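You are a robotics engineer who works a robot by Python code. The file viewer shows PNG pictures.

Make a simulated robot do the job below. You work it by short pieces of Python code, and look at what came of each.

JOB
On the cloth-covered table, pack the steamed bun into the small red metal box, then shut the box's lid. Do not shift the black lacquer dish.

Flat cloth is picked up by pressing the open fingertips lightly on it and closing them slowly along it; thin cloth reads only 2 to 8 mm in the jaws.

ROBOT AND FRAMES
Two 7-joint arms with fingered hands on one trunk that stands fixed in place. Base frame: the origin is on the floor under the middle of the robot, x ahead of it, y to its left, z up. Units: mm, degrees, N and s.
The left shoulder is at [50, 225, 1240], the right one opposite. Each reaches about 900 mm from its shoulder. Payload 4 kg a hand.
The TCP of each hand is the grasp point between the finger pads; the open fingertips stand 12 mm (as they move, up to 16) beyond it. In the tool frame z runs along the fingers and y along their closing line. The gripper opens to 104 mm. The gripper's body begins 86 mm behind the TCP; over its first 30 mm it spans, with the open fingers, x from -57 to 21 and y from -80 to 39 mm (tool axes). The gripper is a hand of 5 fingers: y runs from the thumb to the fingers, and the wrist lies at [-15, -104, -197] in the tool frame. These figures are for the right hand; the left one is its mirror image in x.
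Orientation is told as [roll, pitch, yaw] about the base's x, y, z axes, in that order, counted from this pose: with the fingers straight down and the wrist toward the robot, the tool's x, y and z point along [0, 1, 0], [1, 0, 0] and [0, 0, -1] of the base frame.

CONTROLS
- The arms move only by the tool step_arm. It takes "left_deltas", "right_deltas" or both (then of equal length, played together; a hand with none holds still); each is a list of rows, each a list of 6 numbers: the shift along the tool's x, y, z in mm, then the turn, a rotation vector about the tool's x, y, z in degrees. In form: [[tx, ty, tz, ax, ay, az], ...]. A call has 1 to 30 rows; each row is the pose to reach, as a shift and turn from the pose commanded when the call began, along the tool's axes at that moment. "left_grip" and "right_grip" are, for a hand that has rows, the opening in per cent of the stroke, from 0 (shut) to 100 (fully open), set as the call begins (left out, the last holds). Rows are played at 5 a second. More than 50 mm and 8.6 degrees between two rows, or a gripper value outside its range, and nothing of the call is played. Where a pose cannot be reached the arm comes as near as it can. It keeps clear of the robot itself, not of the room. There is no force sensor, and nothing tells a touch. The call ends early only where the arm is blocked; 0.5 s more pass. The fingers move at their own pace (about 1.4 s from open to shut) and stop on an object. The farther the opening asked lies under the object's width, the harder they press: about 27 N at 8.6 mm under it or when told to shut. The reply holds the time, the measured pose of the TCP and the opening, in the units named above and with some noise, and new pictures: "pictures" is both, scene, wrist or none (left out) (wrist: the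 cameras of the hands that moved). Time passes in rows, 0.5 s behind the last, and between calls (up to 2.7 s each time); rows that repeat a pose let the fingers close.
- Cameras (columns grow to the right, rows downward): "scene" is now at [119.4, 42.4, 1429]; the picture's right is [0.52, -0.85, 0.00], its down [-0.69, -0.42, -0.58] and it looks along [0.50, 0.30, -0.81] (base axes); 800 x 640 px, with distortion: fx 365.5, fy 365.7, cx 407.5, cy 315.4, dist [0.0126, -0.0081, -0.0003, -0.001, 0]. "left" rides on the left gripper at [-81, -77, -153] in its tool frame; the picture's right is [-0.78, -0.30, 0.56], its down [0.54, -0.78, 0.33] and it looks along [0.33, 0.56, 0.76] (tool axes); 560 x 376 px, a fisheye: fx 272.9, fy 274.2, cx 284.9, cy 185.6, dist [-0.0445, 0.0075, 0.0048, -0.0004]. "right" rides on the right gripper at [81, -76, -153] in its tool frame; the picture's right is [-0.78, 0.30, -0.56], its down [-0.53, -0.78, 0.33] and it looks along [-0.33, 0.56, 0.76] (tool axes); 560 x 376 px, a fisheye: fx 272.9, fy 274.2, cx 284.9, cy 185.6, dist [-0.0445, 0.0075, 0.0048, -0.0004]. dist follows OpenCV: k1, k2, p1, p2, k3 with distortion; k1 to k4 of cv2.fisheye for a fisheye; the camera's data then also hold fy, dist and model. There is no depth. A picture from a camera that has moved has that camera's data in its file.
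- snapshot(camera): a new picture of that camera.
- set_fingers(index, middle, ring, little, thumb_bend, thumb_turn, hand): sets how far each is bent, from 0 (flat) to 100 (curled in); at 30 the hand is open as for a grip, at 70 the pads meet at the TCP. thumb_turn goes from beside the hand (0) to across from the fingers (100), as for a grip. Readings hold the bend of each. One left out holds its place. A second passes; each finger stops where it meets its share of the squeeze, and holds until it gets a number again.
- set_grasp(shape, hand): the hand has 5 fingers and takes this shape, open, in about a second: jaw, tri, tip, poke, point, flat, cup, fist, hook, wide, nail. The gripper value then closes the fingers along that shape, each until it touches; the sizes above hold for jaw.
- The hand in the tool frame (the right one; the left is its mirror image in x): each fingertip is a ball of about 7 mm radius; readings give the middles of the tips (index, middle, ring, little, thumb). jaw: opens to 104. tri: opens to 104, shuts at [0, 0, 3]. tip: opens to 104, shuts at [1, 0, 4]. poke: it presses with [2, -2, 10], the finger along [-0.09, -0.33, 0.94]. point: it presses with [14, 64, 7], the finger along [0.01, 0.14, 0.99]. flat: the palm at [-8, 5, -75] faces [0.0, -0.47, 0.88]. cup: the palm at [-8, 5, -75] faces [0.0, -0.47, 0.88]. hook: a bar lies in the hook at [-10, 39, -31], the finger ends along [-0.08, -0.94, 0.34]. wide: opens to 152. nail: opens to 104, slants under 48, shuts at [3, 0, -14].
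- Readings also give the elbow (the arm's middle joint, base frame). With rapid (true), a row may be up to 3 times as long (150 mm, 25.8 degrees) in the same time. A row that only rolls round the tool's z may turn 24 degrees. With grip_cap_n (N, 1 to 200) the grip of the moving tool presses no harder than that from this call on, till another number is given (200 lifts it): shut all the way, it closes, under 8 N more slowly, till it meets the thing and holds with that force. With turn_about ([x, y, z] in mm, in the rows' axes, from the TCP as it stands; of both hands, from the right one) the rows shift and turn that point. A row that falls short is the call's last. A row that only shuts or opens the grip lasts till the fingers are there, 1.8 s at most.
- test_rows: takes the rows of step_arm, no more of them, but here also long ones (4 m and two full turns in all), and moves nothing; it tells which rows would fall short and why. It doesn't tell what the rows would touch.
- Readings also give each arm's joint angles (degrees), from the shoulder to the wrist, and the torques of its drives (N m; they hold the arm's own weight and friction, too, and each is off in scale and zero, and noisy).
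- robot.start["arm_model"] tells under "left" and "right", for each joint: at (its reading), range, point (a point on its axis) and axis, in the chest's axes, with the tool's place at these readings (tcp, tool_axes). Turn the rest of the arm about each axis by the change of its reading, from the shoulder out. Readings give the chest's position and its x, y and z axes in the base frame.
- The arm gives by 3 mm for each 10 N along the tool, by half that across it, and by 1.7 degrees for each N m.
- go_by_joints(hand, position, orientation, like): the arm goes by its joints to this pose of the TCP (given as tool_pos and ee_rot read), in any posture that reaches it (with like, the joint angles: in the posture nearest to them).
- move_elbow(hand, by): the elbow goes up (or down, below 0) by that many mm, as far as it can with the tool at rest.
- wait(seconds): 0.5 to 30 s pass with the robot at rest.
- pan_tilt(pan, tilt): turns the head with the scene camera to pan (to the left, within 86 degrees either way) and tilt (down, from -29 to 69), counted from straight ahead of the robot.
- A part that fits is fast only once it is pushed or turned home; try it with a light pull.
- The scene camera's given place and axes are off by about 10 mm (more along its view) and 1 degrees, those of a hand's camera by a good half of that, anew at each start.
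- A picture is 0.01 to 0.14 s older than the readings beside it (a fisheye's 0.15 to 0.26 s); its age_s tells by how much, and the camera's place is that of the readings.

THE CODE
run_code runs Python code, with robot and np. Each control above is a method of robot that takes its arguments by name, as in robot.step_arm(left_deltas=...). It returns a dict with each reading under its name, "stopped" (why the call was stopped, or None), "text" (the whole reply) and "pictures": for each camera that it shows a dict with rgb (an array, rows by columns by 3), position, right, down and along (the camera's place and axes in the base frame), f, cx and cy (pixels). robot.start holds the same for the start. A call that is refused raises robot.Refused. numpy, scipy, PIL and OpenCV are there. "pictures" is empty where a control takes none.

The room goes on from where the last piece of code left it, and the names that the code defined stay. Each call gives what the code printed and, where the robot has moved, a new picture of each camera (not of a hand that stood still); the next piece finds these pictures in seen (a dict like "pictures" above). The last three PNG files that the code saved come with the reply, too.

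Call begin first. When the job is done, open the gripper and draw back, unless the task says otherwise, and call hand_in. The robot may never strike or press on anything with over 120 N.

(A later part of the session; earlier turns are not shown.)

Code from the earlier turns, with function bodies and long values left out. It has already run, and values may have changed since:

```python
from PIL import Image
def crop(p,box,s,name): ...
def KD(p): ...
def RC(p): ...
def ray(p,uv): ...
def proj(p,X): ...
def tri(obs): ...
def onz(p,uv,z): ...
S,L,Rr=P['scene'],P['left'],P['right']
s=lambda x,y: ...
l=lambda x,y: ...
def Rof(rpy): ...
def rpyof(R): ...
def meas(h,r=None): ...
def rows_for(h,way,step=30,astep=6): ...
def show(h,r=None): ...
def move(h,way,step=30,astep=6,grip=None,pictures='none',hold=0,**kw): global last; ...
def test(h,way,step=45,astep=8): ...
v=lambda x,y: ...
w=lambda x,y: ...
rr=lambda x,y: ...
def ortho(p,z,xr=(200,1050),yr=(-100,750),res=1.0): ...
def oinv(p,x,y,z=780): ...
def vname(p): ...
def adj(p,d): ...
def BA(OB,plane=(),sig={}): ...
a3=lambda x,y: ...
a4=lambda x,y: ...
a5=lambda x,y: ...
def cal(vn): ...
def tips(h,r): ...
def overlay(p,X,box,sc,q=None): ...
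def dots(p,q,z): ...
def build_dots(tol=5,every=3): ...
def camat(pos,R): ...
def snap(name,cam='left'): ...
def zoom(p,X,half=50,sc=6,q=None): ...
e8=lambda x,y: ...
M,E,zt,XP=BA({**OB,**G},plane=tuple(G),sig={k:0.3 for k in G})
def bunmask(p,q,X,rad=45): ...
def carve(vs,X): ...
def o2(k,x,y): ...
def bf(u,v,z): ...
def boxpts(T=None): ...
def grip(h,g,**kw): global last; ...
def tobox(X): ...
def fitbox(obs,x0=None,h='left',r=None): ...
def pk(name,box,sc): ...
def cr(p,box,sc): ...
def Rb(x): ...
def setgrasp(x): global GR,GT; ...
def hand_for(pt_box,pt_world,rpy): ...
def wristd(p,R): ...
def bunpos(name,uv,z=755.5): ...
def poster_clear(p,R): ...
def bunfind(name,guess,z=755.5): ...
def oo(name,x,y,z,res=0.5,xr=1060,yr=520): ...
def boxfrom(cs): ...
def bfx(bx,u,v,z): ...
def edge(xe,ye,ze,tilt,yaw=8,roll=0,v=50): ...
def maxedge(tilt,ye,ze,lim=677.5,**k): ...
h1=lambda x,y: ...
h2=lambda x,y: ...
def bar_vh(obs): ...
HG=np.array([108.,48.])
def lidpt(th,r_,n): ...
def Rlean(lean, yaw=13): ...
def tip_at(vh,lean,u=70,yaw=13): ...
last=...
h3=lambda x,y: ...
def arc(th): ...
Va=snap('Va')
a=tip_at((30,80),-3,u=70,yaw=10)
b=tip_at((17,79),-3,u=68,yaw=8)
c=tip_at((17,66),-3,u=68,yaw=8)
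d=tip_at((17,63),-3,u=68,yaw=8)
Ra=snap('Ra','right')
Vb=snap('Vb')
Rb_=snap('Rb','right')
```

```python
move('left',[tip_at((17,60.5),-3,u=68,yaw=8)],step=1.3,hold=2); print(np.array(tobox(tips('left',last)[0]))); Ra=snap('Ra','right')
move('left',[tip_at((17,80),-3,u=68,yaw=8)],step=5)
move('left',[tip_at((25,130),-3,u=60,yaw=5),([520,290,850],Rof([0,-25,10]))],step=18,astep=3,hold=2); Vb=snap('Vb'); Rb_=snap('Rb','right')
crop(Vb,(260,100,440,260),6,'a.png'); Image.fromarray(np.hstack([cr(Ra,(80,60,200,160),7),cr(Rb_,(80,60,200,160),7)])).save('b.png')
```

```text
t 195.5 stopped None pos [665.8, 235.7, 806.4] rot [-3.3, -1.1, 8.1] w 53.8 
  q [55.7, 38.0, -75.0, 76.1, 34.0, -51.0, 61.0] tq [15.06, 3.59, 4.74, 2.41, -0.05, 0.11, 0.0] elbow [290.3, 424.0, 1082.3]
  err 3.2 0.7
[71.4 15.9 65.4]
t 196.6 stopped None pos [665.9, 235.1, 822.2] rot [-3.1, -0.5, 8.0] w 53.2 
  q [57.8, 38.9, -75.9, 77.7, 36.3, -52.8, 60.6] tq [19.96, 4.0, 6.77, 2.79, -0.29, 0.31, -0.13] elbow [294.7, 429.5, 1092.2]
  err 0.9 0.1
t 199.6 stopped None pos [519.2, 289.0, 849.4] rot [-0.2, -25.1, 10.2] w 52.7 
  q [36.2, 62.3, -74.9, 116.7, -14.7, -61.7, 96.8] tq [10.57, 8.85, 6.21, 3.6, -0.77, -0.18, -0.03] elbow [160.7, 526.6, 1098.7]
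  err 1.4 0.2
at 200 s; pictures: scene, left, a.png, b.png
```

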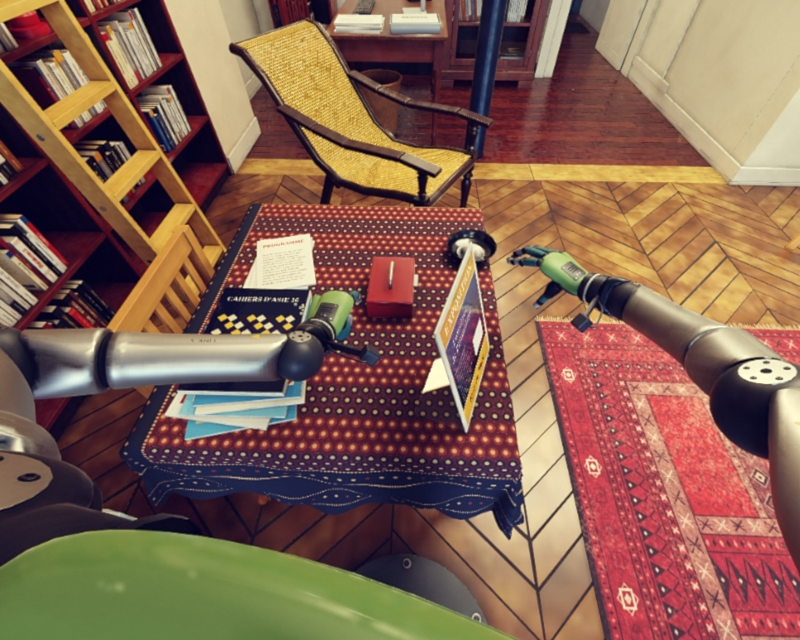

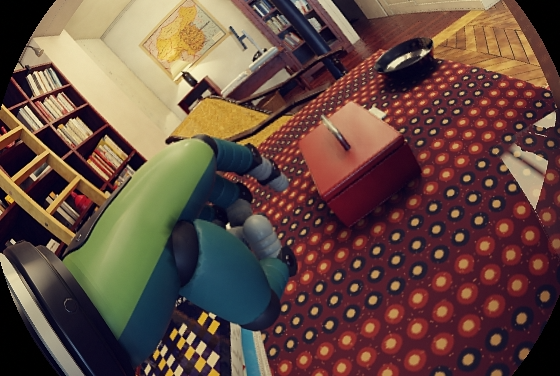

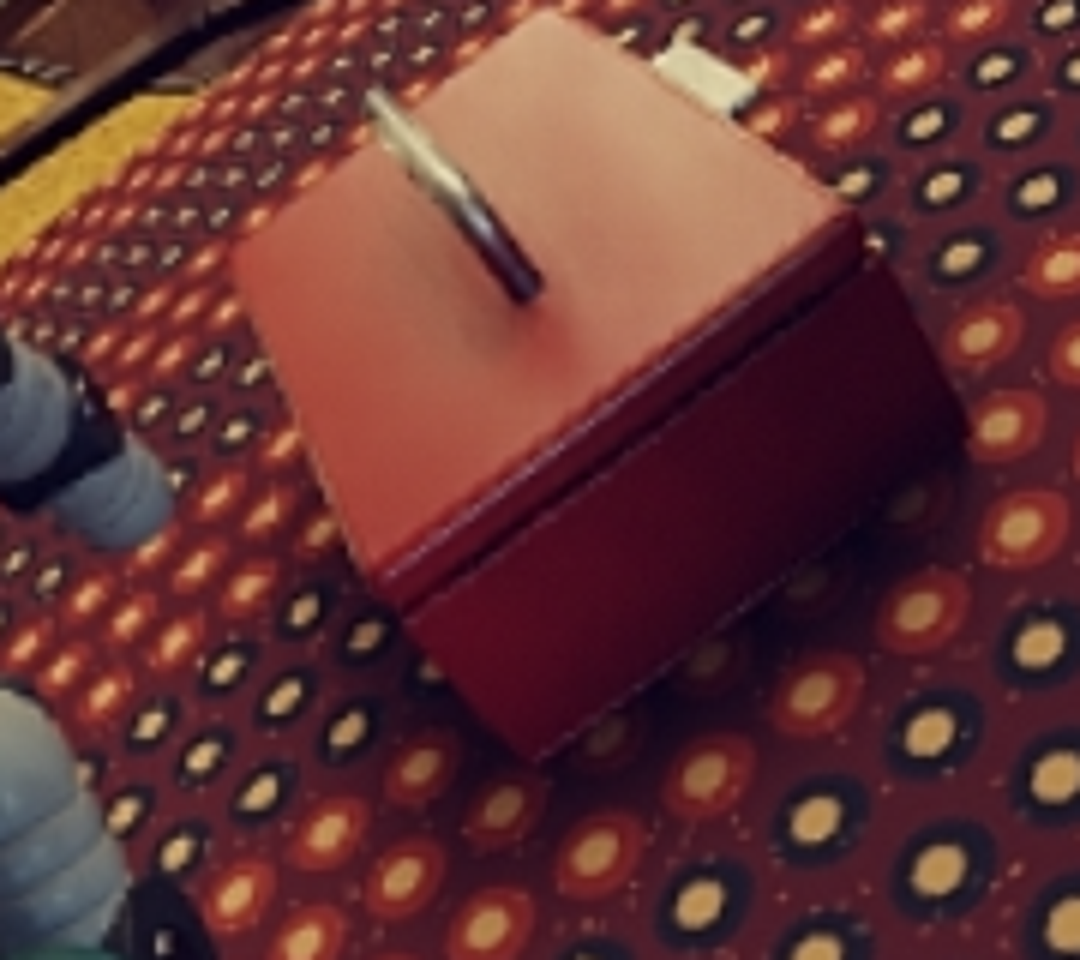

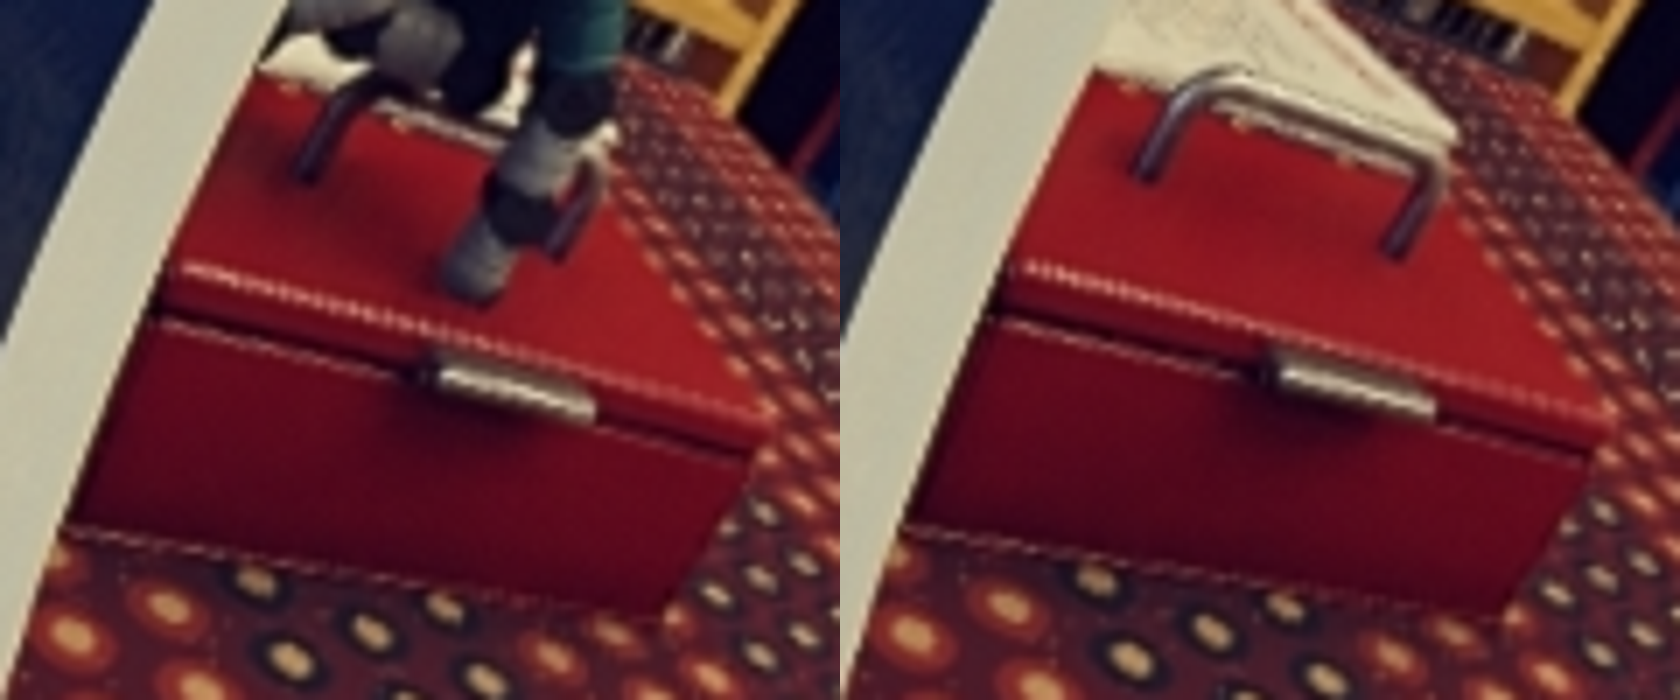

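```python
way=[([500,330,960],Rof([0,-10,15])),([473.7,429.3,1074.4],Rof([0,0,23.8]))]
print(test('left',way).split('\n')[0]); move('left',way,step=25)
last=robot.set_grasp(shape='jaw',hand='left'); grip('left',100,grip_cap_n=200)
way=[([740,-110,900],Rof([0,-32,40])),([560,-160,1030],Rof([0,-5,24]))]
t=test('right',way); print(t.split('\n')[0])
if t.startswith('every'): move('right',way,step=25,hold=1)
last=robot.pan_tilt(pan=31.4,tilt=54.4); last=robot.wait(seconds=1.5); show('left')
Sf=snap('Sf','scene'); Lf=snap('Lf')
Image.fromarray(np.hstack([cr(S,(200,150,580,430),2),cr(Sf,(200,150,580,430),2)])).save('a.png')
Image.fromarray(np.hstack([ortho(cal(k),zt,xr=(580,1060),yr=(20,400),res=0.6) for k in('L','Lf')])).save('b.png')
```

```text
every row is in reach
t 202.5 stopped None pos [473.9, 428.7, 1073.8] rot [0.1, -0.1, 23.7] w 52.7 
  q [60.9, 85.7, -54.1, 121.4, 59.9, -77.8, 60.3] tq [9.44, 7.7, 7.31, 0.24, -0.6, 0.2, -0.05] elbow [91.2, 574.8, 1231.3]
  err 0.9 0.2
t 203.8 stopped None pos [473.8, 428.7, 1073.9] rot [0.1, -0.1, 23.7] w 103.2 
  q [60.9, 85.7, -54.1, 121.4, 59.9, -77.8, 60.3] tq [8.98, 8.72, 7.26, -0.17, -0.57, 0.23, 0.02] elbow [91.2, 574.8, 1231.3]
  bend [30.0, 30.0, 30.0, 31.0, 33.0, 97.0] [[-6.0, 57.8, 2.9], [11.1, 59.2, 3.6], [28.5, 59.1, 0.1], [43.0, 57.0, -17.9], [0.1, -58.9, 2.0]]
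every row is in reach
t 207.1 stopped None pos [557.6, -159.8, 1031.6] rot [-0.1, -5.0, 23.9] w 103.9 
  q [96.5, 53.6, -101.7, 113.9, 60.4, -50.7, 48.6] tq [19.23, -2.36, 6.84, -0.67, -0.62, 0.74, 0.01] elbow [273.6, -496.8, 1259.9]
  err 2.9 0.1
t 209.7 stopped None pos [473.8, 428.7, 1073.9] rot [0.1, -0.1, 23.7] w 103.2 
  q [60.9, 85.7, -54.1, 121.4, 59.9, -77.8, 60.3] tq [9.04, 8.54, 7.4, 0.1, -0.53, 0.27, -0.02] elbow [91.2, 574.8, 1231.3]
at 210 s; pictures: scene, right, left, a.png, b.png
```

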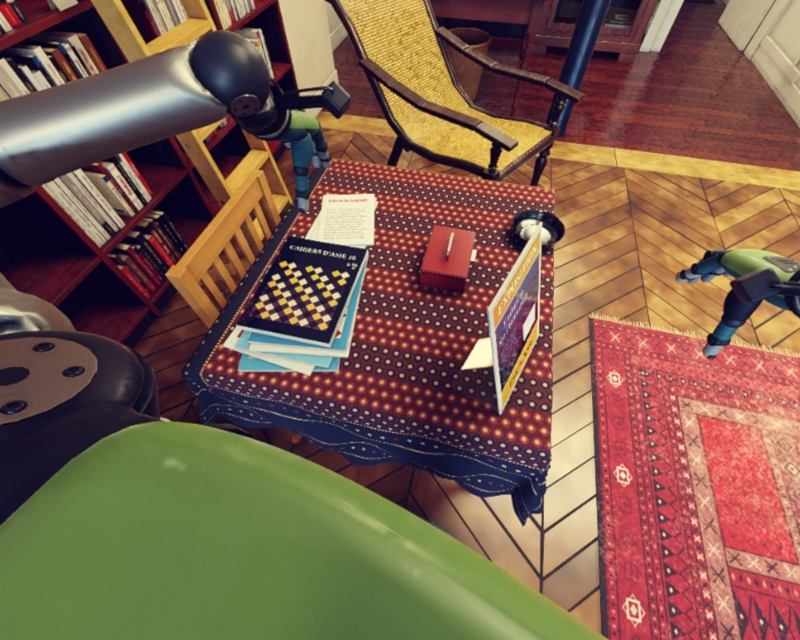

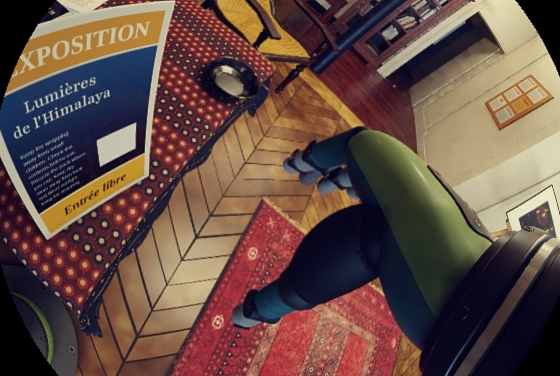

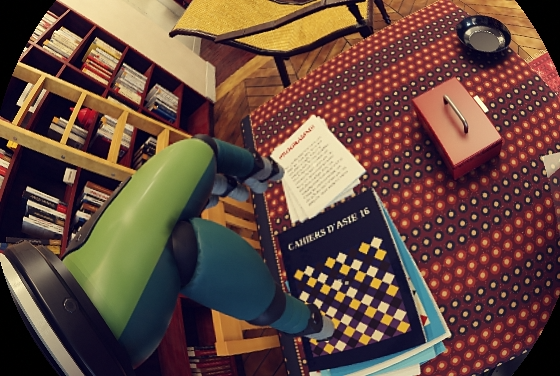

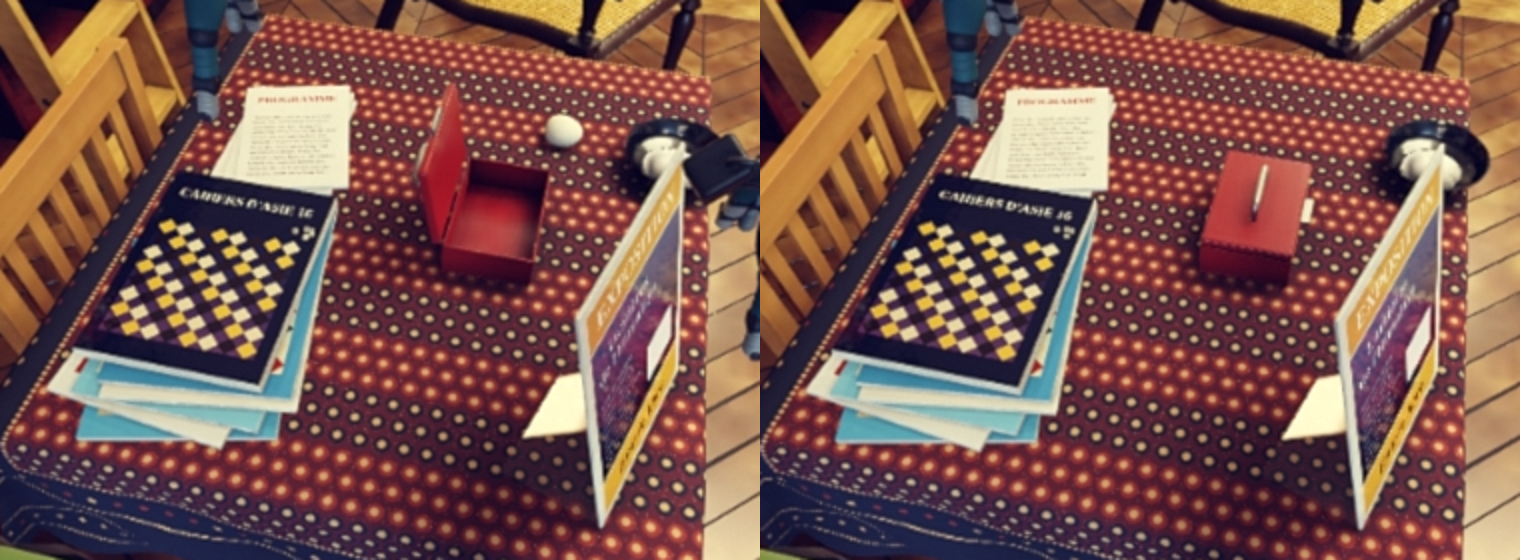

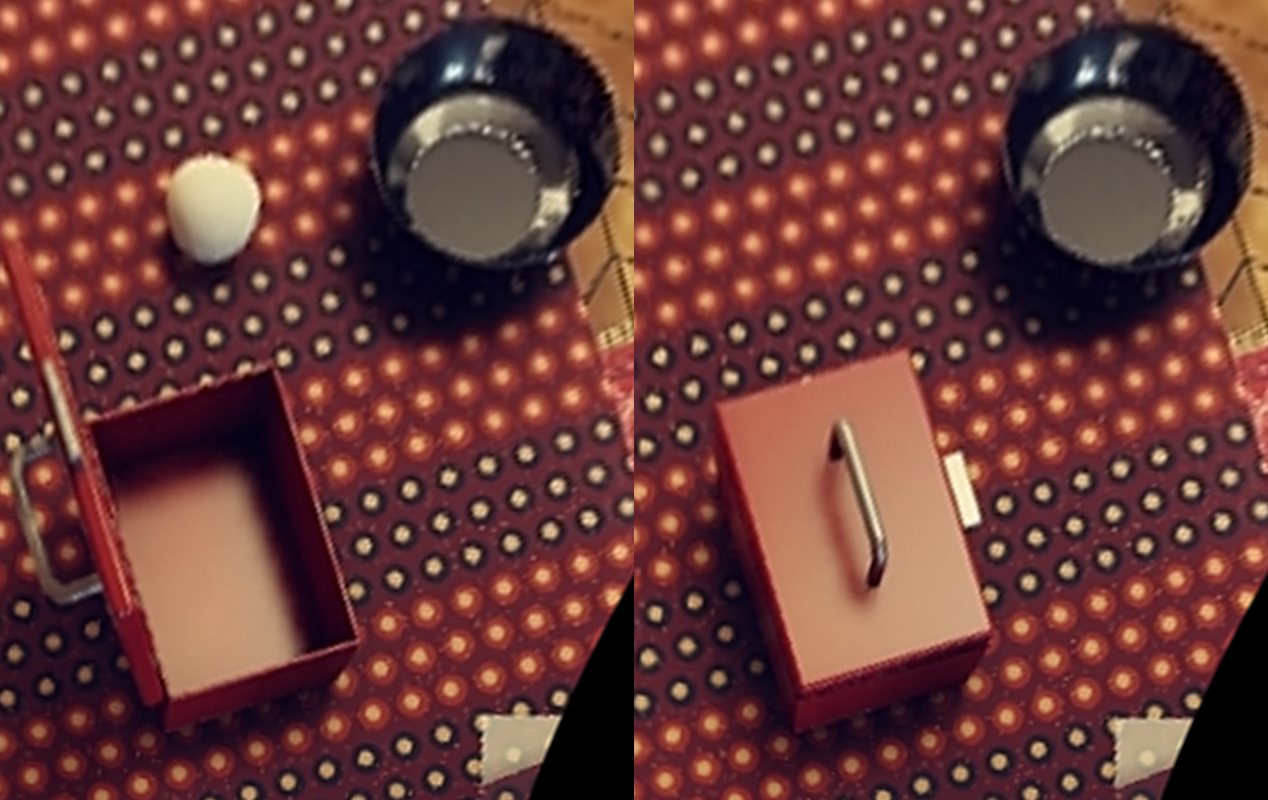

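Request:
hand_in()

```text
Handed in.
```

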